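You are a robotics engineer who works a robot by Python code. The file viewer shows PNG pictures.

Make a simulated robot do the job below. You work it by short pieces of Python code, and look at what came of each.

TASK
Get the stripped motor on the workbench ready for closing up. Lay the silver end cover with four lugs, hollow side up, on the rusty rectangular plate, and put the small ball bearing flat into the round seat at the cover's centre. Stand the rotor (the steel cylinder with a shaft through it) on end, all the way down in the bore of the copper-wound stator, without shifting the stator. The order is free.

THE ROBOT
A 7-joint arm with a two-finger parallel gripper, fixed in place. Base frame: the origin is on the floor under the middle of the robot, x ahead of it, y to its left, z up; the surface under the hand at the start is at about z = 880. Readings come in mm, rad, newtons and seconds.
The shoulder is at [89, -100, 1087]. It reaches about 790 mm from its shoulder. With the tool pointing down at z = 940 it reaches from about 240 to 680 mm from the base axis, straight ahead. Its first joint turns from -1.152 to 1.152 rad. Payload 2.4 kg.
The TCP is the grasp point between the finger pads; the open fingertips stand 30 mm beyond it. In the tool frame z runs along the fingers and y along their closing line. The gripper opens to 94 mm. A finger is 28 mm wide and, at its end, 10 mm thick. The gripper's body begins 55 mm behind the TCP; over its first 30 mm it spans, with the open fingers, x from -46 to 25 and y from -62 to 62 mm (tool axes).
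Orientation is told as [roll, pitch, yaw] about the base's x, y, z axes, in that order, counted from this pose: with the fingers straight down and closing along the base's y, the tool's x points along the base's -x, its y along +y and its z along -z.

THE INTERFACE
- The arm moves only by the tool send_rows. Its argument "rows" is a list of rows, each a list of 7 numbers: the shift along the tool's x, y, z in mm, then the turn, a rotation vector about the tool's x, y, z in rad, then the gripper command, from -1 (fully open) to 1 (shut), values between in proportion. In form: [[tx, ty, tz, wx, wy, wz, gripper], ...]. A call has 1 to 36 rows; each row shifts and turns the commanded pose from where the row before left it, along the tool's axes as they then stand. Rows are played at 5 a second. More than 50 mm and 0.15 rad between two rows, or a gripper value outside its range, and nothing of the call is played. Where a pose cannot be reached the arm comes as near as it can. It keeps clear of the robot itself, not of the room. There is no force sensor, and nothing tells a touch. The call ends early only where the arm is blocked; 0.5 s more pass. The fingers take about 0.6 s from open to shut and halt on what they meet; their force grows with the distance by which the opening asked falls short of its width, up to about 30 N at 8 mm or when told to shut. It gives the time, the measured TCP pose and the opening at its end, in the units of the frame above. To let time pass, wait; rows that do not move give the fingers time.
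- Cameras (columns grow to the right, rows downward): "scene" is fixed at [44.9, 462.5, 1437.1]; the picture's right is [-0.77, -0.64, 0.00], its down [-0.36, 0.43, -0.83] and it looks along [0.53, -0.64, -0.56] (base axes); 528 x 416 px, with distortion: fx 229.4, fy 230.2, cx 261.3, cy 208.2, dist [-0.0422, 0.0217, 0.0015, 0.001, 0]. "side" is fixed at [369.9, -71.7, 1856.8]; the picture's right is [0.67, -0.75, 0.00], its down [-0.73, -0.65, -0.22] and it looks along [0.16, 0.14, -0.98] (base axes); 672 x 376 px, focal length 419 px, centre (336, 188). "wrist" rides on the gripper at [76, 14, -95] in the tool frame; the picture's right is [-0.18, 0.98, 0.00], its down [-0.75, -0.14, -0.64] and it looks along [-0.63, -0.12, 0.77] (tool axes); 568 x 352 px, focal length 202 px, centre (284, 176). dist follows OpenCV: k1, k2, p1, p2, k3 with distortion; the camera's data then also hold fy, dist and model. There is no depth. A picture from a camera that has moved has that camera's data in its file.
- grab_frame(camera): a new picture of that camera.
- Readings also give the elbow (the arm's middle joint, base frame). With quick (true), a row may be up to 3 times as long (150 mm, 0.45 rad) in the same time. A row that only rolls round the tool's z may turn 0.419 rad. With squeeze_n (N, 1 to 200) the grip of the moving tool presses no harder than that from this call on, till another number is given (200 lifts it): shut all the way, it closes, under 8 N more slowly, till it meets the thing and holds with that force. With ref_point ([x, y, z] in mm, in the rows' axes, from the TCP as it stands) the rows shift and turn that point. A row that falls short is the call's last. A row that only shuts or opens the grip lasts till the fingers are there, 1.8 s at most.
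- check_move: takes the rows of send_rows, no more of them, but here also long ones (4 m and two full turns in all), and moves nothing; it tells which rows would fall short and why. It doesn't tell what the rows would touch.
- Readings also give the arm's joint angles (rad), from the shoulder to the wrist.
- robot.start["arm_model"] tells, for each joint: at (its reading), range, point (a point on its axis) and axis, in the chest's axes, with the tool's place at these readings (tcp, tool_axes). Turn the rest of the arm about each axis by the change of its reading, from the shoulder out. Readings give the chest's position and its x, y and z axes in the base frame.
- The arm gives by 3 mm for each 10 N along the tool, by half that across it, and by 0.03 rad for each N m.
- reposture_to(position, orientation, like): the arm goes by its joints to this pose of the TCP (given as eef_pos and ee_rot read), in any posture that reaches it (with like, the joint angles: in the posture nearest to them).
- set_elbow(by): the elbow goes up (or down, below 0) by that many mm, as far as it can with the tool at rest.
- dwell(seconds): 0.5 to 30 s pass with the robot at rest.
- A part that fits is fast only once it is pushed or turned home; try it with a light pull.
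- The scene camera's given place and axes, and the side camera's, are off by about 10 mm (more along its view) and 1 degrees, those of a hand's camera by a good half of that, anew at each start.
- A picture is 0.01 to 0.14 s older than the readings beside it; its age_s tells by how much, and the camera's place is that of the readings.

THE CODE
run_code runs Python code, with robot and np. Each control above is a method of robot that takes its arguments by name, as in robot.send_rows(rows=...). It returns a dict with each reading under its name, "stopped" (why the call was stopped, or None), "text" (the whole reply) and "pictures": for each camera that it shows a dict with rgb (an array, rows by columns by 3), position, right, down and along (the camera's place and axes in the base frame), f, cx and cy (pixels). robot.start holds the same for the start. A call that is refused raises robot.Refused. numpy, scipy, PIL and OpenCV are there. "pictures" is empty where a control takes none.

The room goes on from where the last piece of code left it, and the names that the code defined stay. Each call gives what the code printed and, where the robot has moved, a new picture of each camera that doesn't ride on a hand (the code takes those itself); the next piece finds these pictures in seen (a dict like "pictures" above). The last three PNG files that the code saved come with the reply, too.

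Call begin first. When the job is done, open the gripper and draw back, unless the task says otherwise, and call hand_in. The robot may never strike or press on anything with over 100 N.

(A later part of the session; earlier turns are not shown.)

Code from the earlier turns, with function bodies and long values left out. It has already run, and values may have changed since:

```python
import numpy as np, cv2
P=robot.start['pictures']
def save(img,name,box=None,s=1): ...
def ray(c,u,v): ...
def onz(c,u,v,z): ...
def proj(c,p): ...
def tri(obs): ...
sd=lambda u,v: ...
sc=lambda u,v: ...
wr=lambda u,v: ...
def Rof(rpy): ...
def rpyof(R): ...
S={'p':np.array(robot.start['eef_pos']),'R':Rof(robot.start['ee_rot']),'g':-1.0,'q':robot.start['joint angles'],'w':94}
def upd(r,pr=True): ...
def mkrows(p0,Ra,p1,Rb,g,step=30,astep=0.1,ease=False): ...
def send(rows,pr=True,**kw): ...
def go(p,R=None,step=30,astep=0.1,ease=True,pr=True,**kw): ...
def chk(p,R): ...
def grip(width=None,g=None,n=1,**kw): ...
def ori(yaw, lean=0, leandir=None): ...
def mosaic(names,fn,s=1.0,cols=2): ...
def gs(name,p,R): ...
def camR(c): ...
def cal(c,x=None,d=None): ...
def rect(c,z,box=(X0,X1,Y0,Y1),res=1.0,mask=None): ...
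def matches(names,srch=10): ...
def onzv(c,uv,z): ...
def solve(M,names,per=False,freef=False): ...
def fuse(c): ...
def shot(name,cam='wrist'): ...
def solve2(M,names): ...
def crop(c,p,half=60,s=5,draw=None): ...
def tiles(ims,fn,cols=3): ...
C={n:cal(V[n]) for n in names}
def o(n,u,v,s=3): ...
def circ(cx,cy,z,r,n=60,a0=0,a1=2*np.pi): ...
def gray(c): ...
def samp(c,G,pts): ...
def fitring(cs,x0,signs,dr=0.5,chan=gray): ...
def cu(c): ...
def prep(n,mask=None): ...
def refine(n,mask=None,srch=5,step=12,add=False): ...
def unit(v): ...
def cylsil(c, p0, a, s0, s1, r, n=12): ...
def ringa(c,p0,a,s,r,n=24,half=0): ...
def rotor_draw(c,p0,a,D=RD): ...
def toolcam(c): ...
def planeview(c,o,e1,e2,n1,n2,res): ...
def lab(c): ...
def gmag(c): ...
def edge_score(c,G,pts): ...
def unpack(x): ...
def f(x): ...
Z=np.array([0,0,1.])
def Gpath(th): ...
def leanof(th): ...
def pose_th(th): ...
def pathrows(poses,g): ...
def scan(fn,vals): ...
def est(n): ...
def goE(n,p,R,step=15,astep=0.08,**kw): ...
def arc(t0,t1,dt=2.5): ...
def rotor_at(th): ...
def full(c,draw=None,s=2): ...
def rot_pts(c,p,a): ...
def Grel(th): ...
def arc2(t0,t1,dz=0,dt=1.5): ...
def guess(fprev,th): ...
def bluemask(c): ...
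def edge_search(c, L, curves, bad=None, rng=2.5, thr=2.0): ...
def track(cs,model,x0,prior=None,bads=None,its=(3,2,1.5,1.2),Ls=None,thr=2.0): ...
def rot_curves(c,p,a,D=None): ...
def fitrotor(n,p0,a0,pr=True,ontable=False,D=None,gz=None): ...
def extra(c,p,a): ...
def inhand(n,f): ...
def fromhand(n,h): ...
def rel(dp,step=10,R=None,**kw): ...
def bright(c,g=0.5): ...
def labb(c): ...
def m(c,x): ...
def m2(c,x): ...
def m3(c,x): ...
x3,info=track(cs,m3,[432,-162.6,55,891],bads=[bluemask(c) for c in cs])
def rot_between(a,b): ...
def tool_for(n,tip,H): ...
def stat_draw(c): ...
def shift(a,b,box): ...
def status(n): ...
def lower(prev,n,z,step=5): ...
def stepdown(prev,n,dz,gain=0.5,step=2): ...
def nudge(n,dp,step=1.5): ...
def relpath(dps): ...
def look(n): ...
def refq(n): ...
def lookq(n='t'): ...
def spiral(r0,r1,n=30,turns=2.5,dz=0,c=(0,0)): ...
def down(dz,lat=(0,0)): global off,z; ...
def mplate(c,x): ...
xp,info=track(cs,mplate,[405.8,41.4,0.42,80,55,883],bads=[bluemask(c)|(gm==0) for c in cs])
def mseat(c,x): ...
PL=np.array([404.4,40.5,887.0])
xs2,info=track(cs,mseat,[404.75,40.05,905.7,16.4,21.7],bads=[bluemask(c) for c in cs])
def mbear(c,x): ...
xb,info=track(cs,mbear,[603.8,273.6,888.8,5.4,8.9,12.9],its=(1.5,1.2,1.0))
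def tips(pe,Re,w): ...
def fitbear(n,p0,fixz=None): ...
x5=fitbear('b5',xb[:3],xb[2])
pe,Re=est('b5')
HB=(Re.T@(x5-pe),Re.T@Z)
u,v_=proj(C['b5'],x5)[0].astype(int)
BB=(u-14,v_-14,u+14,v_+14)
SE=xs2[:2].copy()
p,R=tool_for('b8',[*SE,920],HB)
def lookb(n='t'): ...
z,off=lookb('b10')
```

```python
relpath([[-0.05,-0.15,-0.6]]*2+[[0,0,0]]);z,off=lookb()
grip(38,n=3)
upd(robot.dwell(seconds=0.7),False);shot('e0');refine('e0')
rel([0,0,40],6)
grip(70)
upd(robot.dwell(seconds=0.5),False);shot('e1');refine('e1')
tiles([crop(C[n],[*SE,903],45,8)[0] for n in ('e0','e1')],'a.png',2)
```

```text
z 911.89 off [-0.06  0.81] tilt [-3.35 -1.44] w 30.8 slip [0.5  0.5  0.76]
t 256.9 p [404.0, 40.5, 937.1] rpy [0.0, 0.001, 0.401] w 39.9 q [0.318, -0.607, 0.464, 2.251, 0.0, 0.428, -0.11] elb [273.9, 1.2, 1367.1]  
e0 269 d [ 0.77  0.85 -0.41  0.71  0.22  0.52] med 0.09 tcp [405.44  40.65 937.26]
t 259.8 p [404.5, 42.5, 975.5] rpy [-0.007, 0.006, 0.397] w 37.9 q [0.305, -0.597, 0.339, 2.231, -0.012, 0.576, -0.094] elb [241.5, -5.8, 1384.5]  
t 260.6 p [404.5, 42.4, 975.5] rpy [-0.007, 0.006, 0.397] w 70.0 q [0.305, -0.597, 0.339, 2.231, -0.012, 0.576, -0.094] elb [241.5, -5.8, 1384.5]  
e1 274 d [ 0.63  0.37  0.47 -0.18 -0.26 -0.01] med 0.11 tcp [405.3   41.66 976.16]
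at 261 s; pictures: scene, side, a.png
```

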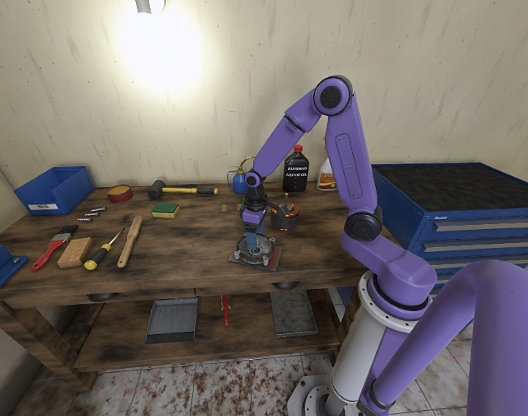

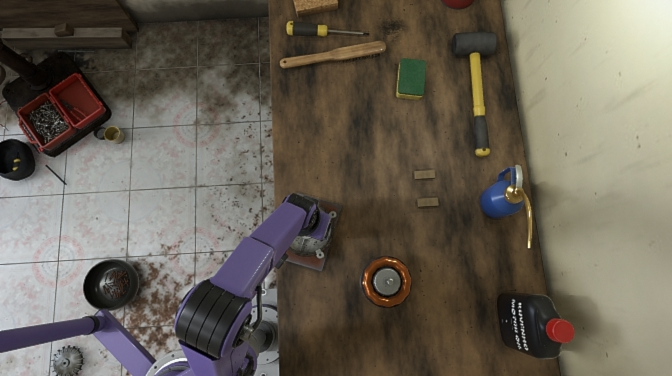

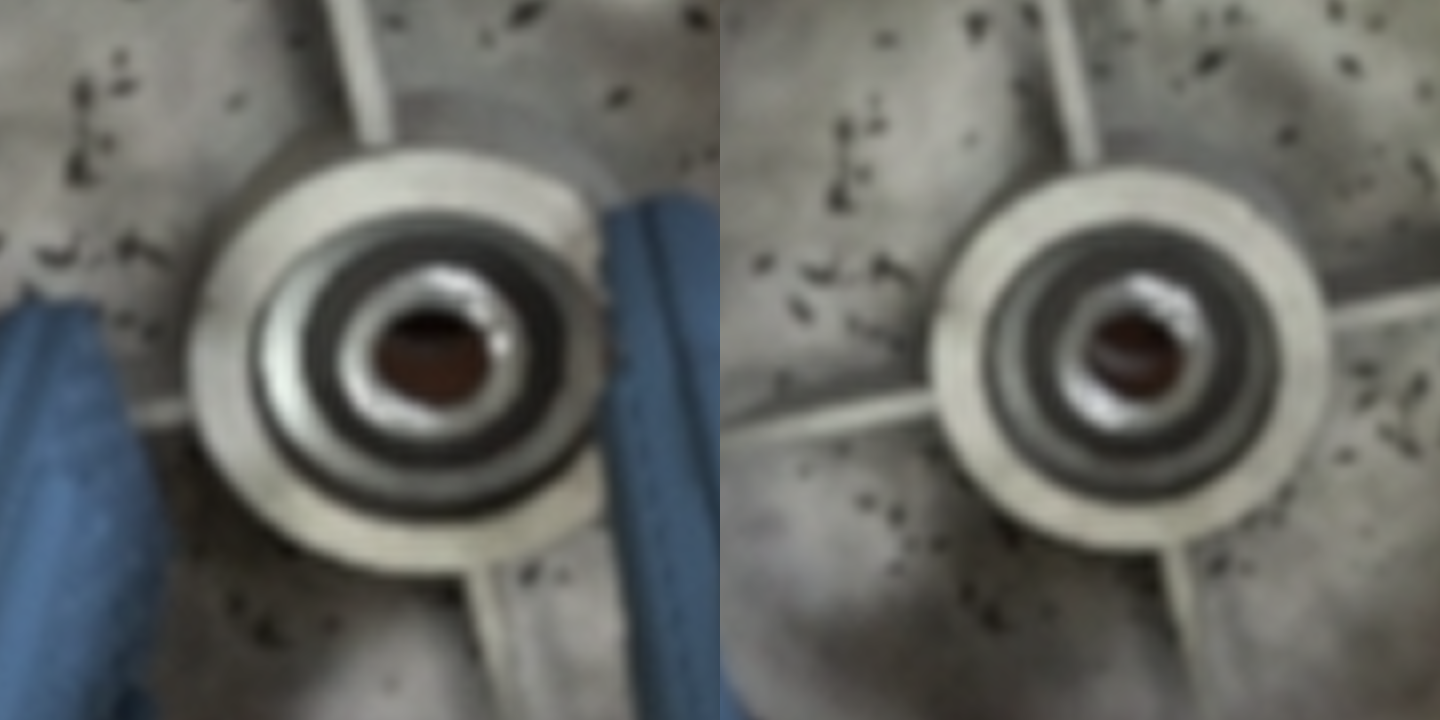

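```python
gs('e2',[415,45,975],ori(-0.9));refine('e2')
gs('e3',[420,48,980],ori(1.8));refine('e3')
gs('e4',[450,55,975],ori(0.4,-0.1));refine('e4')
cs=[C[n] for n in ['e0','e1','e2','e3','e4']];bd=[bluemask(c) for c in cs]
xs3,info=track(cs,lambda c,x:[circ(x[0],x[1],x[2],x[3],48)],[405.3,41,905.8,21.7],bads=bd);print('seat',xs3,info['med'])
def mb(c,x):
    out=[]
    for r,n in ((x[5],32),(x[6],40),(x[7],48)):
        q=circ(0,0,0,r,n);q[:,2]=q[:,0]*x[3]/100+q[:,1]*x[4]/100;out.append(q+x[:3])
    return out
for z0 in (902.5,904.5):
    xb3,info=track(cs,mb,[*xs3[:2],z0,0,0,*xb[3:6]],bads=bd,its=(1.5,1.2,1.0,1.0));print('bearing',xb3,info['sd'],info['med'])
# seat floor from the earlier empty views: centre hole edge
cs0=[C[n] for n in ['d0','d1','d2','d3']]
xh,info=track(cs0,lambda c,x:[circ(x[0],x[1],x[2],x[3],32)],[405,40.2,892,6]);print('hole',xh,info['med'])
tiles([crop(c,[*SE,903],36,7,mb(c,xb3)[1:])[0] for c in cs[1:]],'a.png',2)
```

```text
t 264.9 p [414.7, 44.1, 974.8] rpy [0.003, -0.004, -0.901] w 70.0 q [0.192, -0.433, 0.346, 2.222, 0.0, 0.572, 1.14] elb [253.8, 6.4, 1384.0]  
e2 374 d [1.21 0.69 0.74 0.23 0.64 0.38] med 0.06 tcp [416.26  44.29 976.15]
t 271.7 p [421.9, 48.3, 982.3] rpy [0.005, 0.0, 1.797] w 70.0 q [0.456, -0.796, 0.398, 2.098, 0.005, 0.651, -1.461] elb [248.9, -15.9, 1376.9]  
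e3 334 d [ 0.08  0.32 -0.2   0.53  0.72 -0.85] med 0.08 tcp [421.79  48.5  981.44]
t 275.7 p [448.8, 54.4, 973.3] rpy [0.011, 0.097, 0.41] w 70.0 q [0.265, -0.539, 0.496, 1.969, -0.003, 0.775, -0.129] elb [285.7, 7.4, 1363.1]  
e4 766 d [ 1.02  0.24  0.95 -0.12 -1.51 -1.23] med 0.08 tcp [449.54  54.21 974.06]
seat [404.93  41.02 905.84  20.63] 0.406
bearing [404.68  41.57 902.58   4.88  -3.     4.62   8.61  12.87] [0.04 0.03 0.1  1.26 1.19 0.04 0.04 0.04] 0.354
bearing [404.53  41.49 904.35   0.56  -8.73   5.43   8.96  12.67] [0.04 0.03 0.09 1.26 0.96 0.05 0.04 0.04] 0.363
hole [404.84  40.23 892.13   5.98] 0.113
at 276 s; pictures: scene, side, a.png
```

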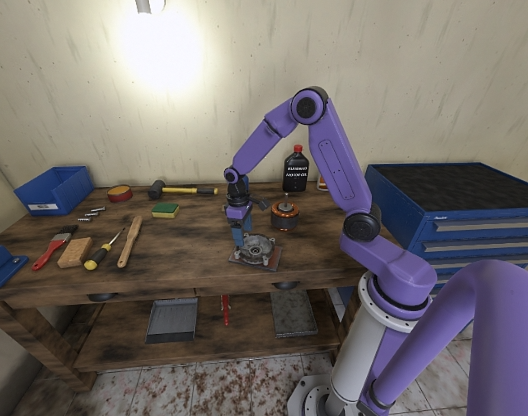

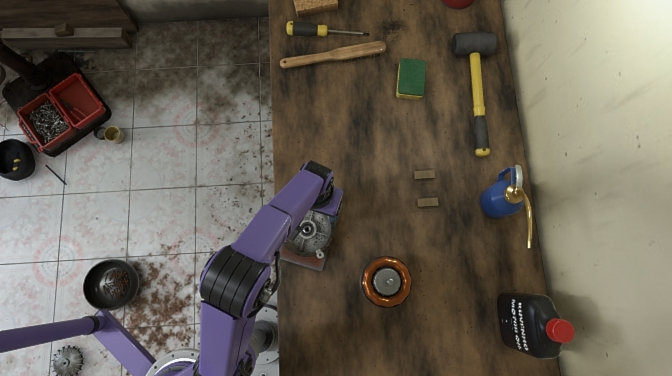

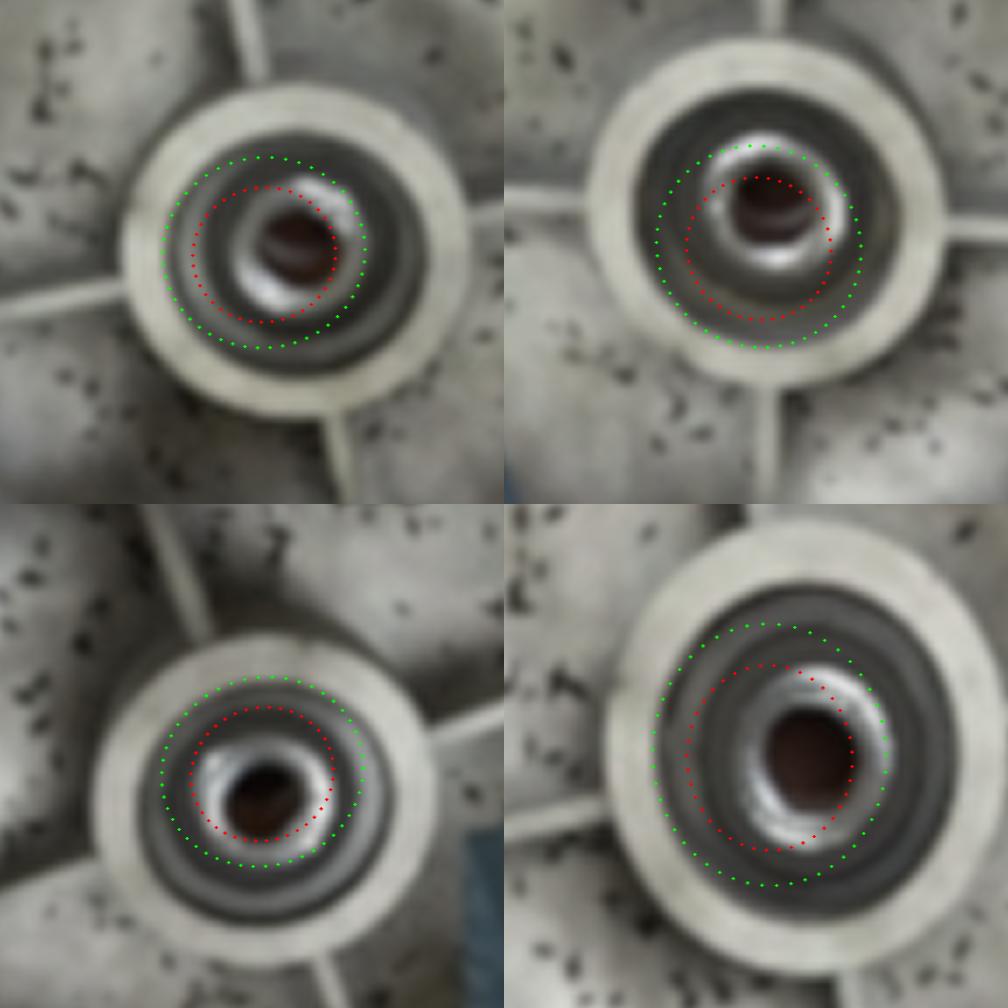

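```python
ns=['e1','e2','e3','e4'];cs=[C[n] for n in ns];bd=[bluemask(c) for c in cs]
org={n:(*crop(C[n],[*SE,903],36,7)[1],504*(k%2),504*(k//2)) for k,n in enumerate(ns)}
s0=tri([o('e1',296,250,7),o('e2',765,213,7),o('e3',265,800,7),o('e4',806,748,7)]);print(s0)
b0=tri([o('e1',296,246,7),o('e2',770,206,7),o('e3',265,797,7),o('e4',810,758,7)]);print(b0)
xs3,info=track(cs,mseat,[*s0[0],16.4,21.7],bads=bd);print('seat',xs3,info['med'])
for z0 in (902.5,904.5):
    xb3,info=track(cs,mb,[*b0[0][:2],z0,0,0,*xb[3:6]],bads=bd,its=(1.5,1.2,1.0,1.0));print('bearing',xb3,info['sd'],info['med'])
tiles([crop(c,xs3[:3],36,7,mb(c,xb3)+mseat(c,xs3))[0] for c in cs],'a.png',2)
im=rect(C['e2'],887,(290,520,-75,155),0.3)[0]
e1=np.array([np.cos(xp[2]),np.sin(xp[2])]);e2=np.array([-e1[1],e1[0]])
ims=[]
for n in ('e2','e4'):
    im=rect(C[n],886.8,(290,520,-75,155),0.3)[0]
    cn=np.array([xp[:2]+a*80*e1+b*55*e2 for a,b in ((1,1),(1,-1),(-1,-1),(-1,1))])
    cv2.polylines(im,[((cn-[290,-75])/0.3)[:,::-1].round().astype(np.int32)],True,(0,255,0),1);ims.append(im)
tiles(ims,'b.png',2)
```

```text
(array([403.3,  45.3, 902.5]), [0.3, 0.1, 0.3, 0.7])
(array([403.7,  45.7, 900.8]), [0.3, 0.2, 0.2, 0.1])
seat [403.86  45.47 905.84  16.41  21.72] 0.118
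bearing [403.84  46.01 901.55   0.83  -4.31   5.29   8.96  12.76] [0.02 0.02 0.07 0.95 0.8  0.03 0.03 0.02] 0.185
bearing [403.84  46.01 901.55   0.83  -4.31   5.29   8.96  12.76] [0.02 0.02 0.07 0.95 0.8  0.03 0.03 0.02] 0.185
at 276 s; pictures: a.png, b.png
```

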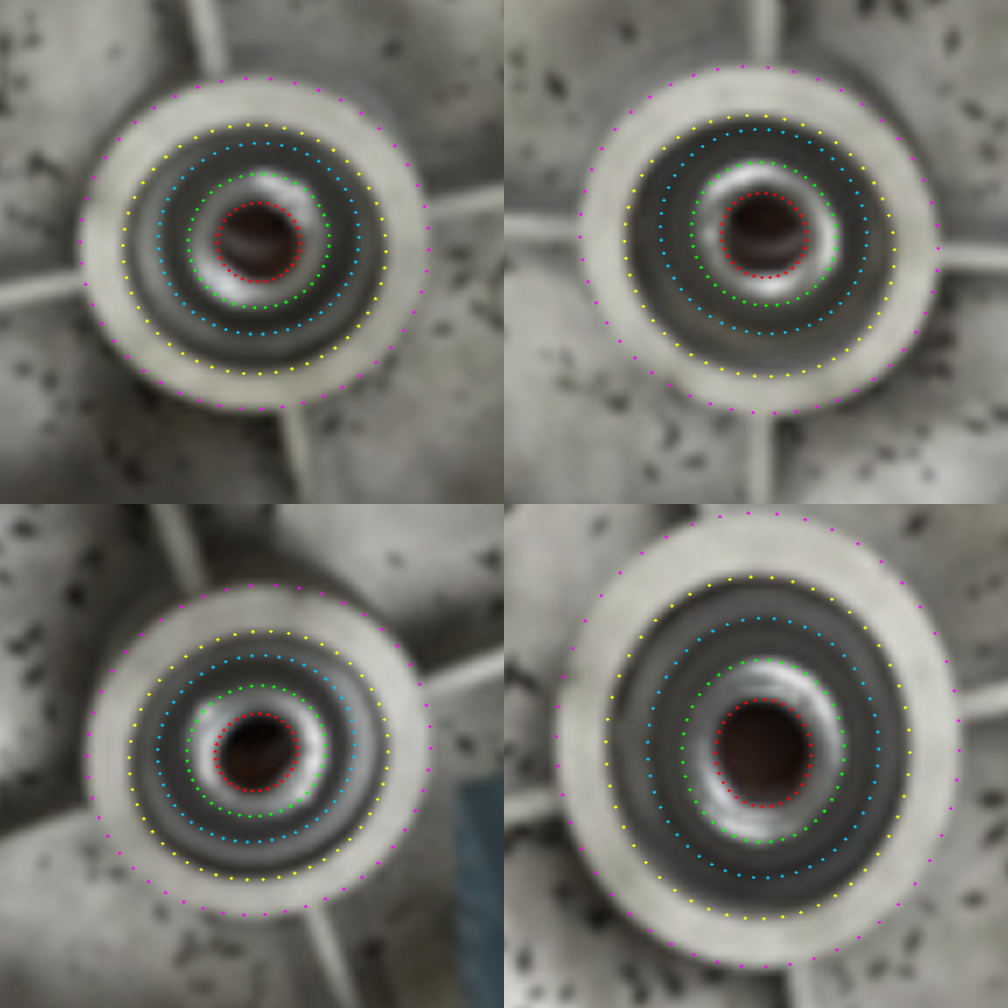

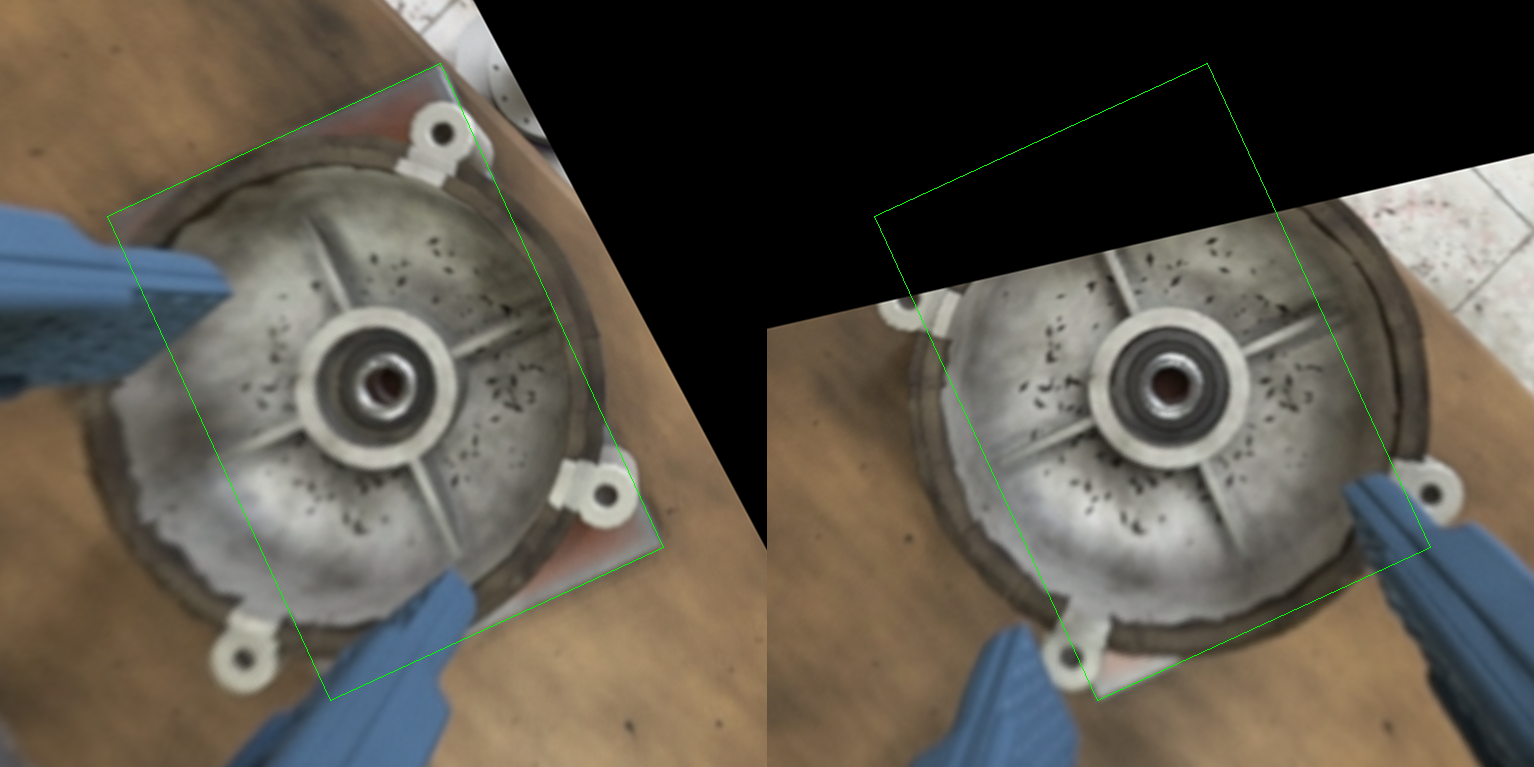

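```python
for ns_ in (['b0','b1','b2','b3'],['b0','b1','b4'],['b1','b2','w4','w5']):
    c_=[C[n] for n in ns_];x_,info=track(c_,mb,[*xb[:3],0,0,*xb[3:6]],bads=[bluemask(c) for c in c_],its=(1.5,1.2,1.0,1.0));print('on bench',x_)
Rc=ori(-0.355)
goE('e4',[*xs3[:2],972],Rc,step=12,pr=False)
grip(53)
upd(robot.dwell(seconds=0.5),False);shot('m0');refine('m0')
goE('m0',[*xs3[:2],927.5],Rc,step=6)
upd(robot.dwell(seconds=0.5),False);shot('m1');refine('m1')
tiles([full(C['m1'],mseat(C['m1'],xs3))],'a.png',1)
```

```text
on bench [604.34 274.04 888.65   2.79   1.74   5.22   8.97  12.54]
on bench [604.35 274.11 888.78   4.43   0.38   5.28   8.88  12.46]
on bench [604.2  273.96 888.69  -0.15   2.45   5.25   9.04  12.58]
t 279.7 p [403.3, 44.7, 971.7] rpy [-0.003, 0.005, -0.355] w 55.2 q [0.267, -0.555, 0.344, 2.246, -0.002, 0.555, 0.644] elb [245.3, 1.2, 1390.0]  
m0 616 d [ 0.6  -0.26  0.35 -0.9  -1.57  1.31] med 0.07 tcp [403.76  45.23 972.21]
t 282.5 p [404.2, 45.5, 928.5] rpy [-0.002, -0.005, -0.354] w 53.2 q [0.265, -0.553, 0.485, 2.271, -0.01, 0.382, 0.653] elb [281.5, 9.3, 1366.6]  
m1 478 d [ 0.04 -0.26  0.19  0.05 -0.37  0.37] med 0.07 tcp [403.97  45.08 928.51]
at 283 s; pictures: scene, side, a.png
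```

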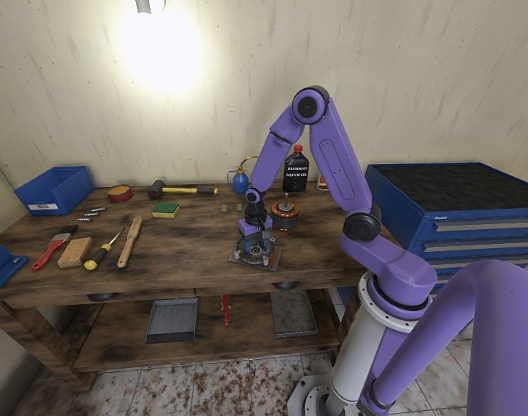

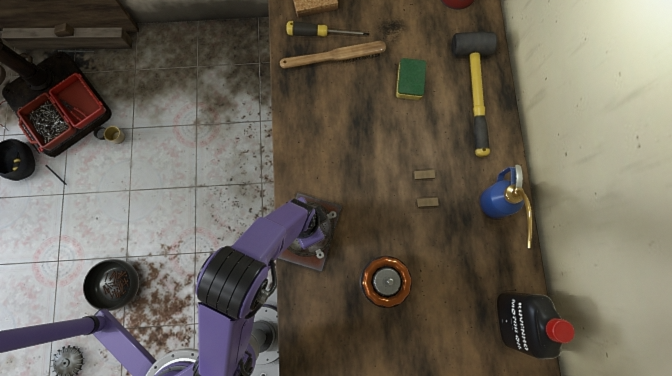

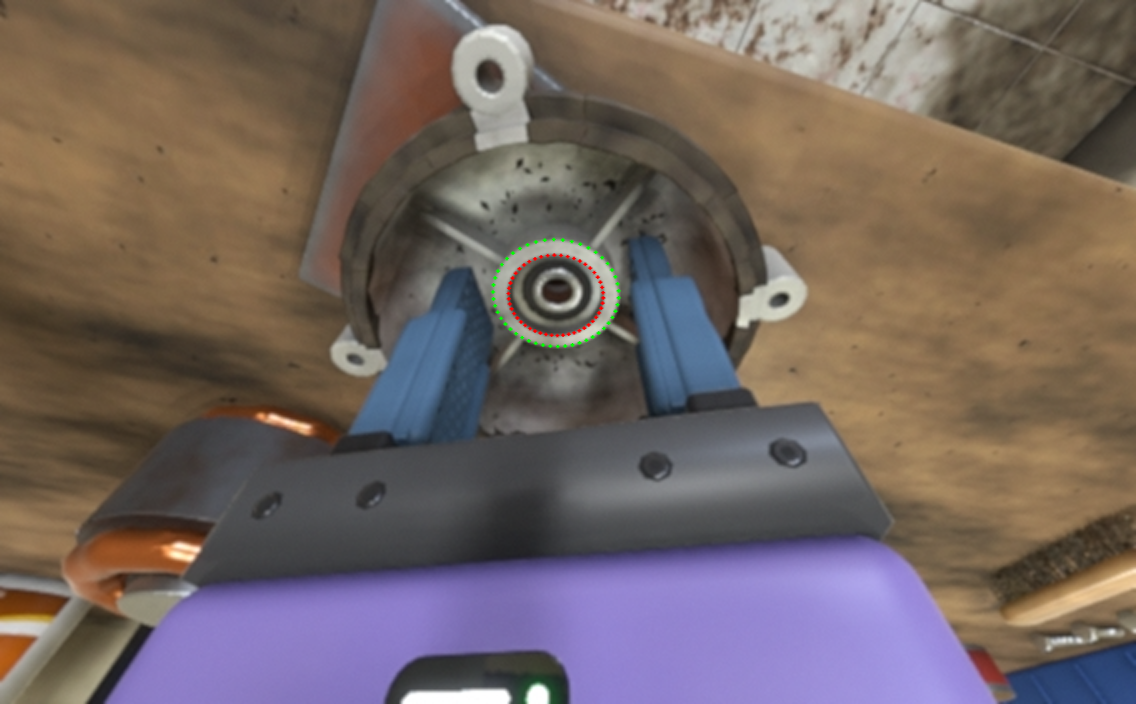

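```python
grip(g=1,squeeze_n=22)
d_=PL[:2]-xs3[:2]
relpath([[0,0,1],[0,0,1.5],[0,0,1.5],[0,0,1]]+[[d_[0]/4,d_[1]/4,0]]*4+[[0,0,0]]+[[0,0,-1]]*6)
upd(robot.dwell(seconds=0.5));shot('m2');refine('m2')
grip(53,n=3)
rel([0,0,50],7)
grip(94,squeeze_n=200)
upd(robot.dwell(seconds=0.5),False);shot('m3');refine('m3')
gs('m4',[420,48,980],ori(1.2));refine('m4')
gs('m5',[450,55,975],ori(0.4,-0.1));refine('m5')
cs=[C[n] for n in ['m3','m4','m5']];bd=[bluemask(c) for c in cs]
s_=fitring(cs,[*PL[:2],905.8,16.4,21.7],[1,-1])
xs4,info=track(cs,mseat,s_,bads=bd);print('seat',xs4,info['med'])
xb4,info=track(cs,mb,[xs4[0],xs4[1]+0.3,901.6,0,0,*xb[3:6]],bads=bd,its=(1.5,1.2,1.0,1.0));print('bearing',xb4,info['med'])
tiles([crop(c,xs4[:3],36,7,mb(c,xb4)+mseat(c,xs4))[0] for c in cs],'a.png',3)
```

```text
t 284.3 p [404.3, 45.4, 928.6] rpy [-0.001, -0.005, -0.354] w 42.7 q [0.265, -0.553, 0.485, 2.271, -0.009, 0.382, 0.651] elb [281.5, 9.3, 1366.6]  
t 287.9 p [403.8, 39.6, 929.0] rpy [-0.001, -0.005, -0.354] w 42.7 q [0.274, -0.548, 0.483, 2.272, -0.009, 0.38, 0.635] elb [282.1, 6.8, 1365.7]  
m2 499 d [ 0.21  0.68 -0.41  0.5  -1.24  0.13] med 0.07 tcp [404.51  40.08 928.48]
t 289.1 p [404.1, 39.3, 925.8] rpy [-0.001, -0.005, -0.354] w 53.6 q [0.274, -0.548, 0.49, 2.272, -0.007, 0.374, 0.635] elb [286.1, 5.9, 1365.0]  
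t 291.4 p [403.2, 40.1, 975.9] rpy [-0.002, -0.008, -0.354] w 53.6 q [0.265, -0.538, 0.325, 2.255, -0.005, 0.557, 0.632] elb [242.1, -4.5, 1388.6]  
t 292.2 p [403.2, 40.1, 975.9] rpy [-0.002, -0.008, -0.354] w 93.6 q [0.265, -0.538, 0.325, 2.255, -0.005, 0.557, 0.632] elb [242.1, -4.5, 1388.6]  
m3 706 d [ 1.03  0.65  0.13  1.02  0.52 -0.47] med 0.07 tcp [404.4   40.81 976.5 ]
t 297.2 p [420.2, 49.1, 981.5] rpy [0.005, 0.004, 1.195] w 93.6 q [0.405, -0.735, 0.386, 2.117, 0.002, 0.644, -0.867] elb [250.3, -10.1, 1381.3]  
m4 1032 d [ 0.8   0.4  -0.04 -0.32 -0.44 -0.94] med 0.09 tcp [421.38  49.12 982.  ]
t 300.2 p [449.7, 53.6, 975.0] rpy [0.007, 0.097, 0.401] w 93.6 q [0.281, -0.56, 0.497, 1.958, -0.005, 0.782, -0.119] elb [287.0, 6.0, 1362.8]  
m5 845 d [ 0.62  0.37 -0.2  -0.6  -0.13  0.23] med 0.09 tcp [451.14  54.04 975.11]
seat [404.36  40.41 905.96  16.38  21.68] 0.09
bearing [404.42  40.86 901.17   1.53  -0.04   5.37   8.88  12.75] 0.172
at 300 s; pictures: scene, side, a.png
```

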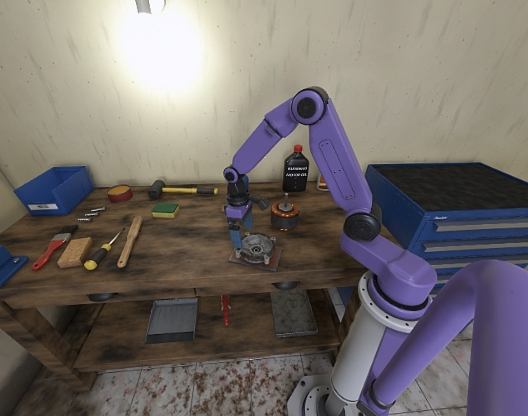

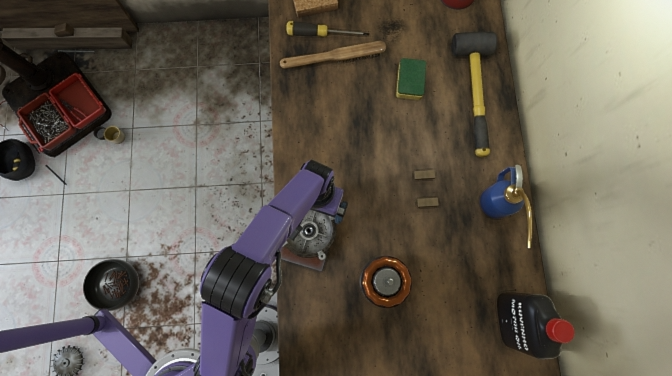

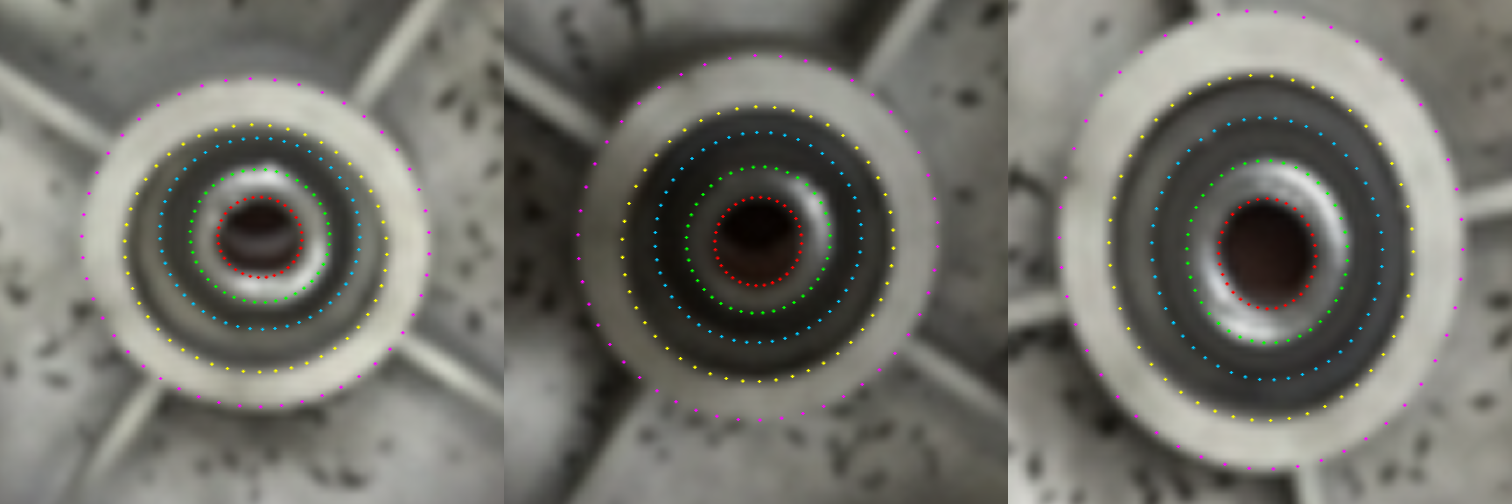

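```python
go([450,55,1110],ori(0.2),pr=False)
gs('z0',[440,-20,1110],ori(0));refine('z0')
gs('z1',[470,-110,1120],ori(-1.5));refine('z1')
gs('z2',[328,-165,1153],ori(0));refine('z2')
cs=[C[n] for n in ['z0','z1','z2']];bd=[bluemask(c) for c in cs]
x3n,info=track(cs,m3,x3,bads=bd);print('stator before',x3,'now',x3n,info['med'])
xr,info=track(cs,lambda c,x:[ringa(c,np.array([x[0],x[1],x[2]]),Z,85.0,27.0,30,-1),ringa(c,np.array([x[0],x[1],x[2]]),Z,141,6,16,-1)],[431.6,-162.1,878.7],bads=bd);print('rotor origin (878.7 = tip on the bench)',xr,info['med'])
tiles([crop(c,[431.6,-162,955],64,4,m3(c,x3)+[ringa(c,xr,Z,85,27,30),ringa(c,xr,Z,141,6,12)])[0] for c in cs],'a.png',3)
sd_=shot('sideE','side');sc_=shot('sceneE','scene')
A=P['side']['rgb'][:,260:600];B=sd_['rgb'][:,260:600]
save(np.hstack([A,B,np.clip(abs(A.astype(int)-B)*2,0,255).astype(np.uint8)]),'b.png',None,1.6)
save(sc_['rgb'],'c.png',(130,160,350,290),5)
```

```text
t 304.0 p [440.7, -20.5, 1113.2] rpy [0.003, -0.006, 0.007] w 93.6 q [0.401, -0.499, 0.133, 1.895, 0.002, 1.107, 0.091] elb [187.8, -46.2, 1405.2]  
z0 839 d [ 0.19 -0.    0.03  0.38  0.19  0.17] med 0.08 tcp [ 441.37  -20.79 1112.58]
t 308.3 p [468.2, -109.3, 1118.7] rpy [0.0, 0.002, -1.5] w 93.6 q [0.33, -0.138, 0.223, 1.754, 0.002, 1.166, 1.307] elb [214.5, -59.6, 1397.4]  
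z1 950 d [-0.2  -0.06  0.53  0.37  0.11 -0.45] med 0.08 tcp [ 468.34 -109.52 1118.59]
t 312.6 p [328.2, -165.1, 1152.4] rpy [-0.003, 0.003, -0.007] w 93.6 q [0.747, -0.44, -0.166, 2.061, -0.005, 1.248, -0.297] elb [76.3, -84.0, 1408.9]  
z2 325 d [ 0.31  0.06  0.65  0.34 -0.29 -0.07] med 0.08 tcp [ 327.89 -165.05 1153.08]
stator before [ 431.5  -161.98   54.55  895.53] now [ 431.16 -161.6    54.15  894.59] 0.233
rotor origin (878.7 = tip on the bench) [ 431.43 -161.71  879.79] 0.206
at 313 s; pictures: scene, side, a.png, b.png, c.png
```

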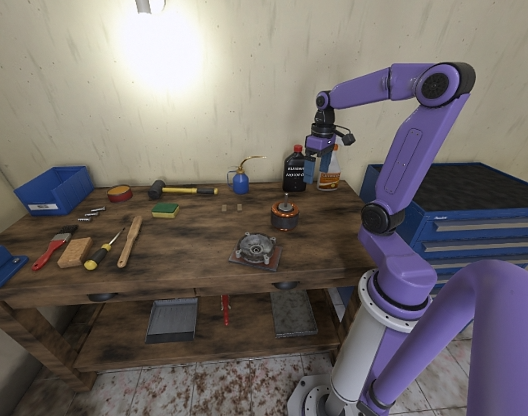

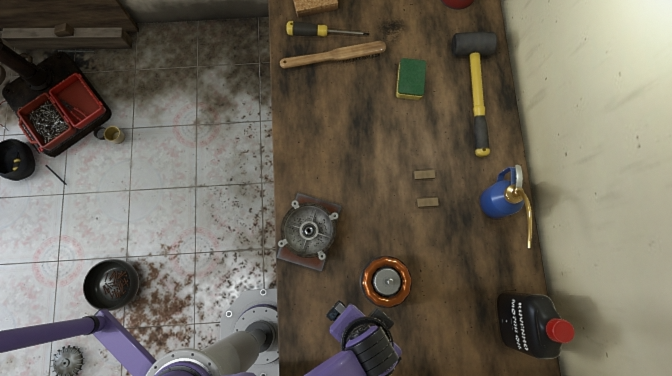

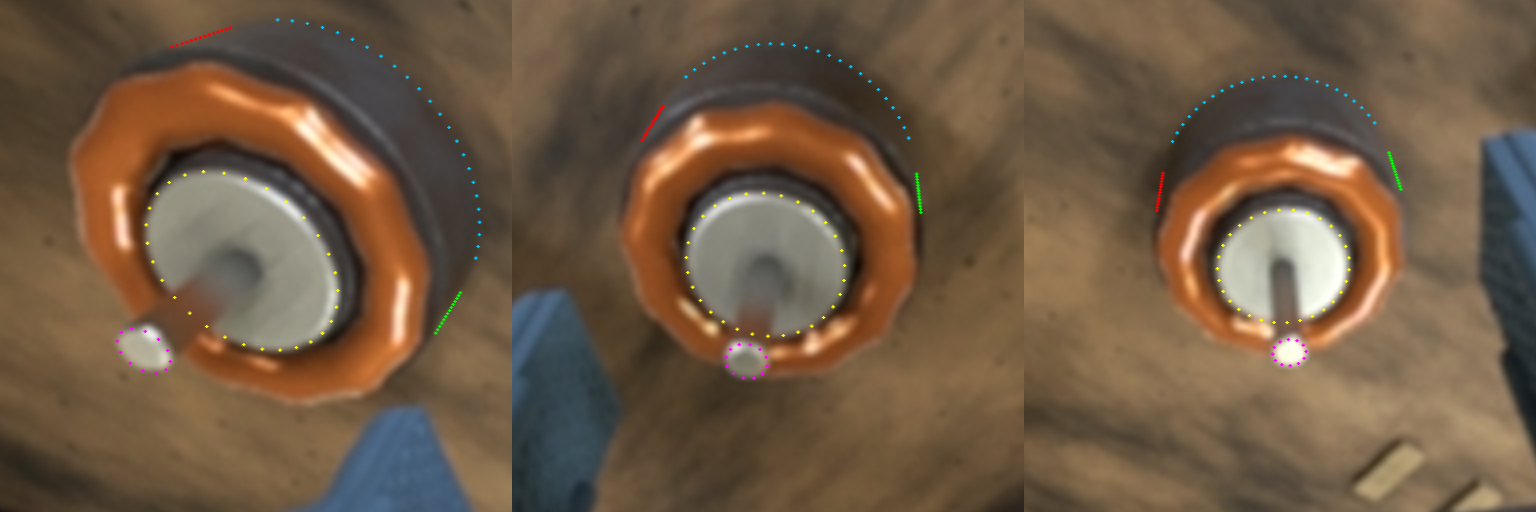

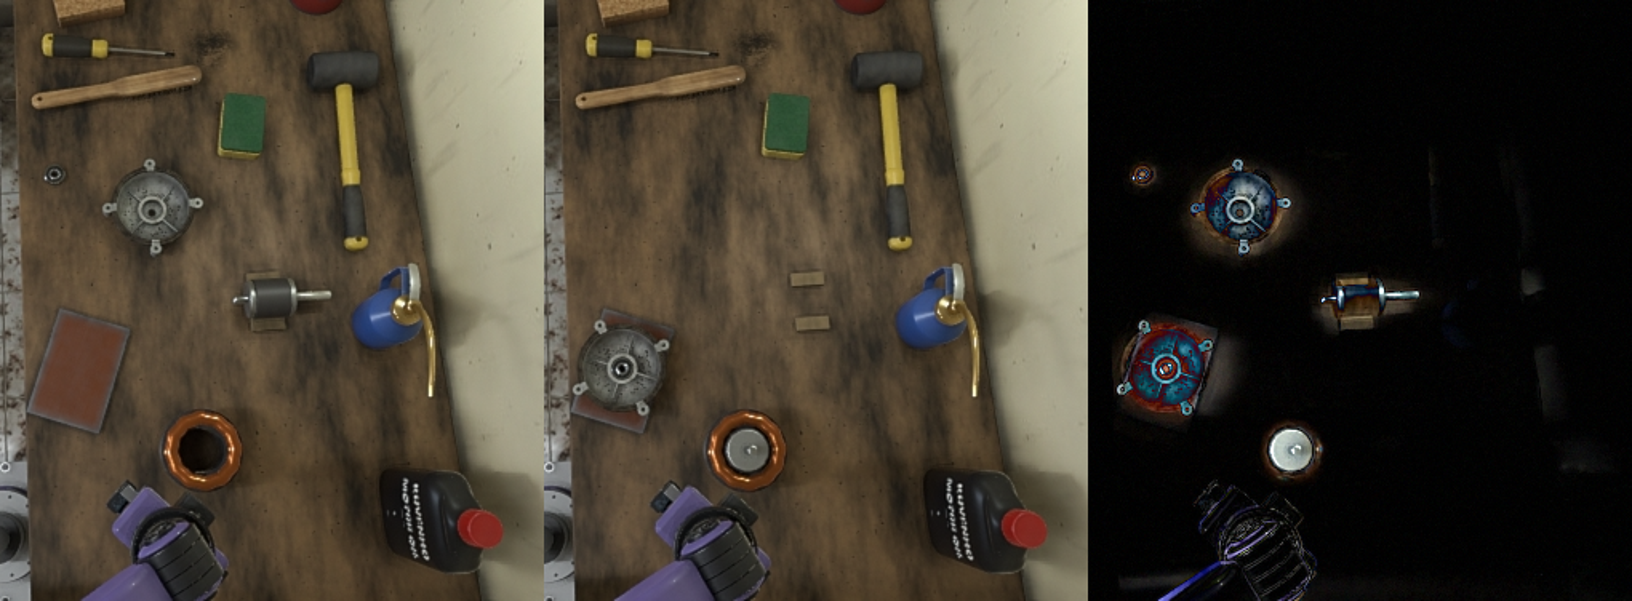

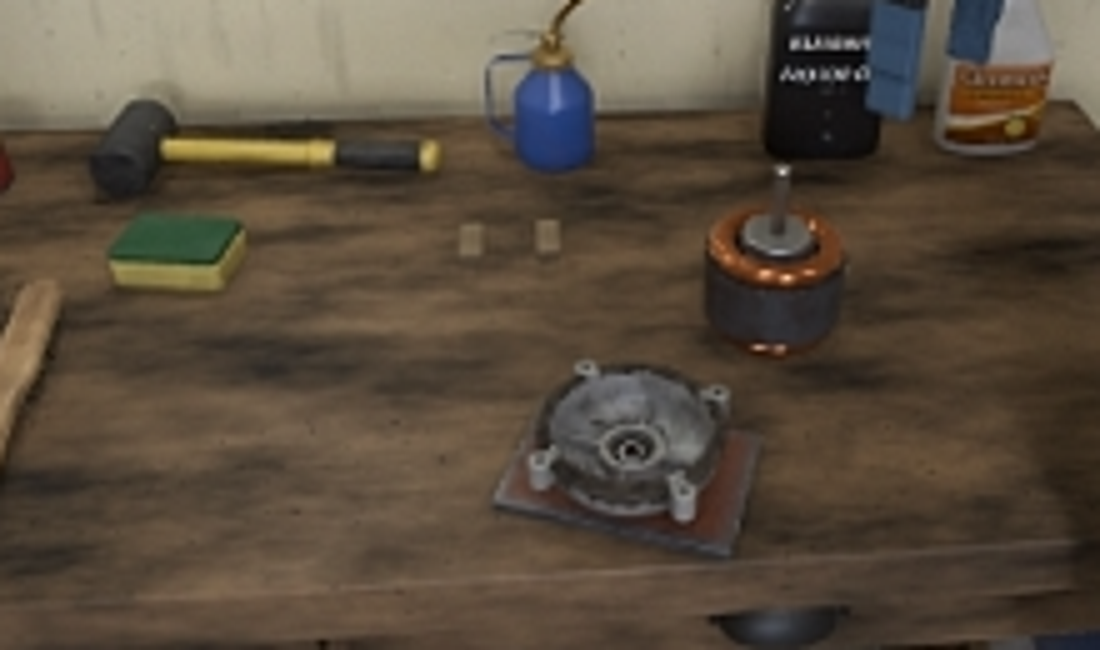

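Request:
hand_in()

```text
Handed in.
```

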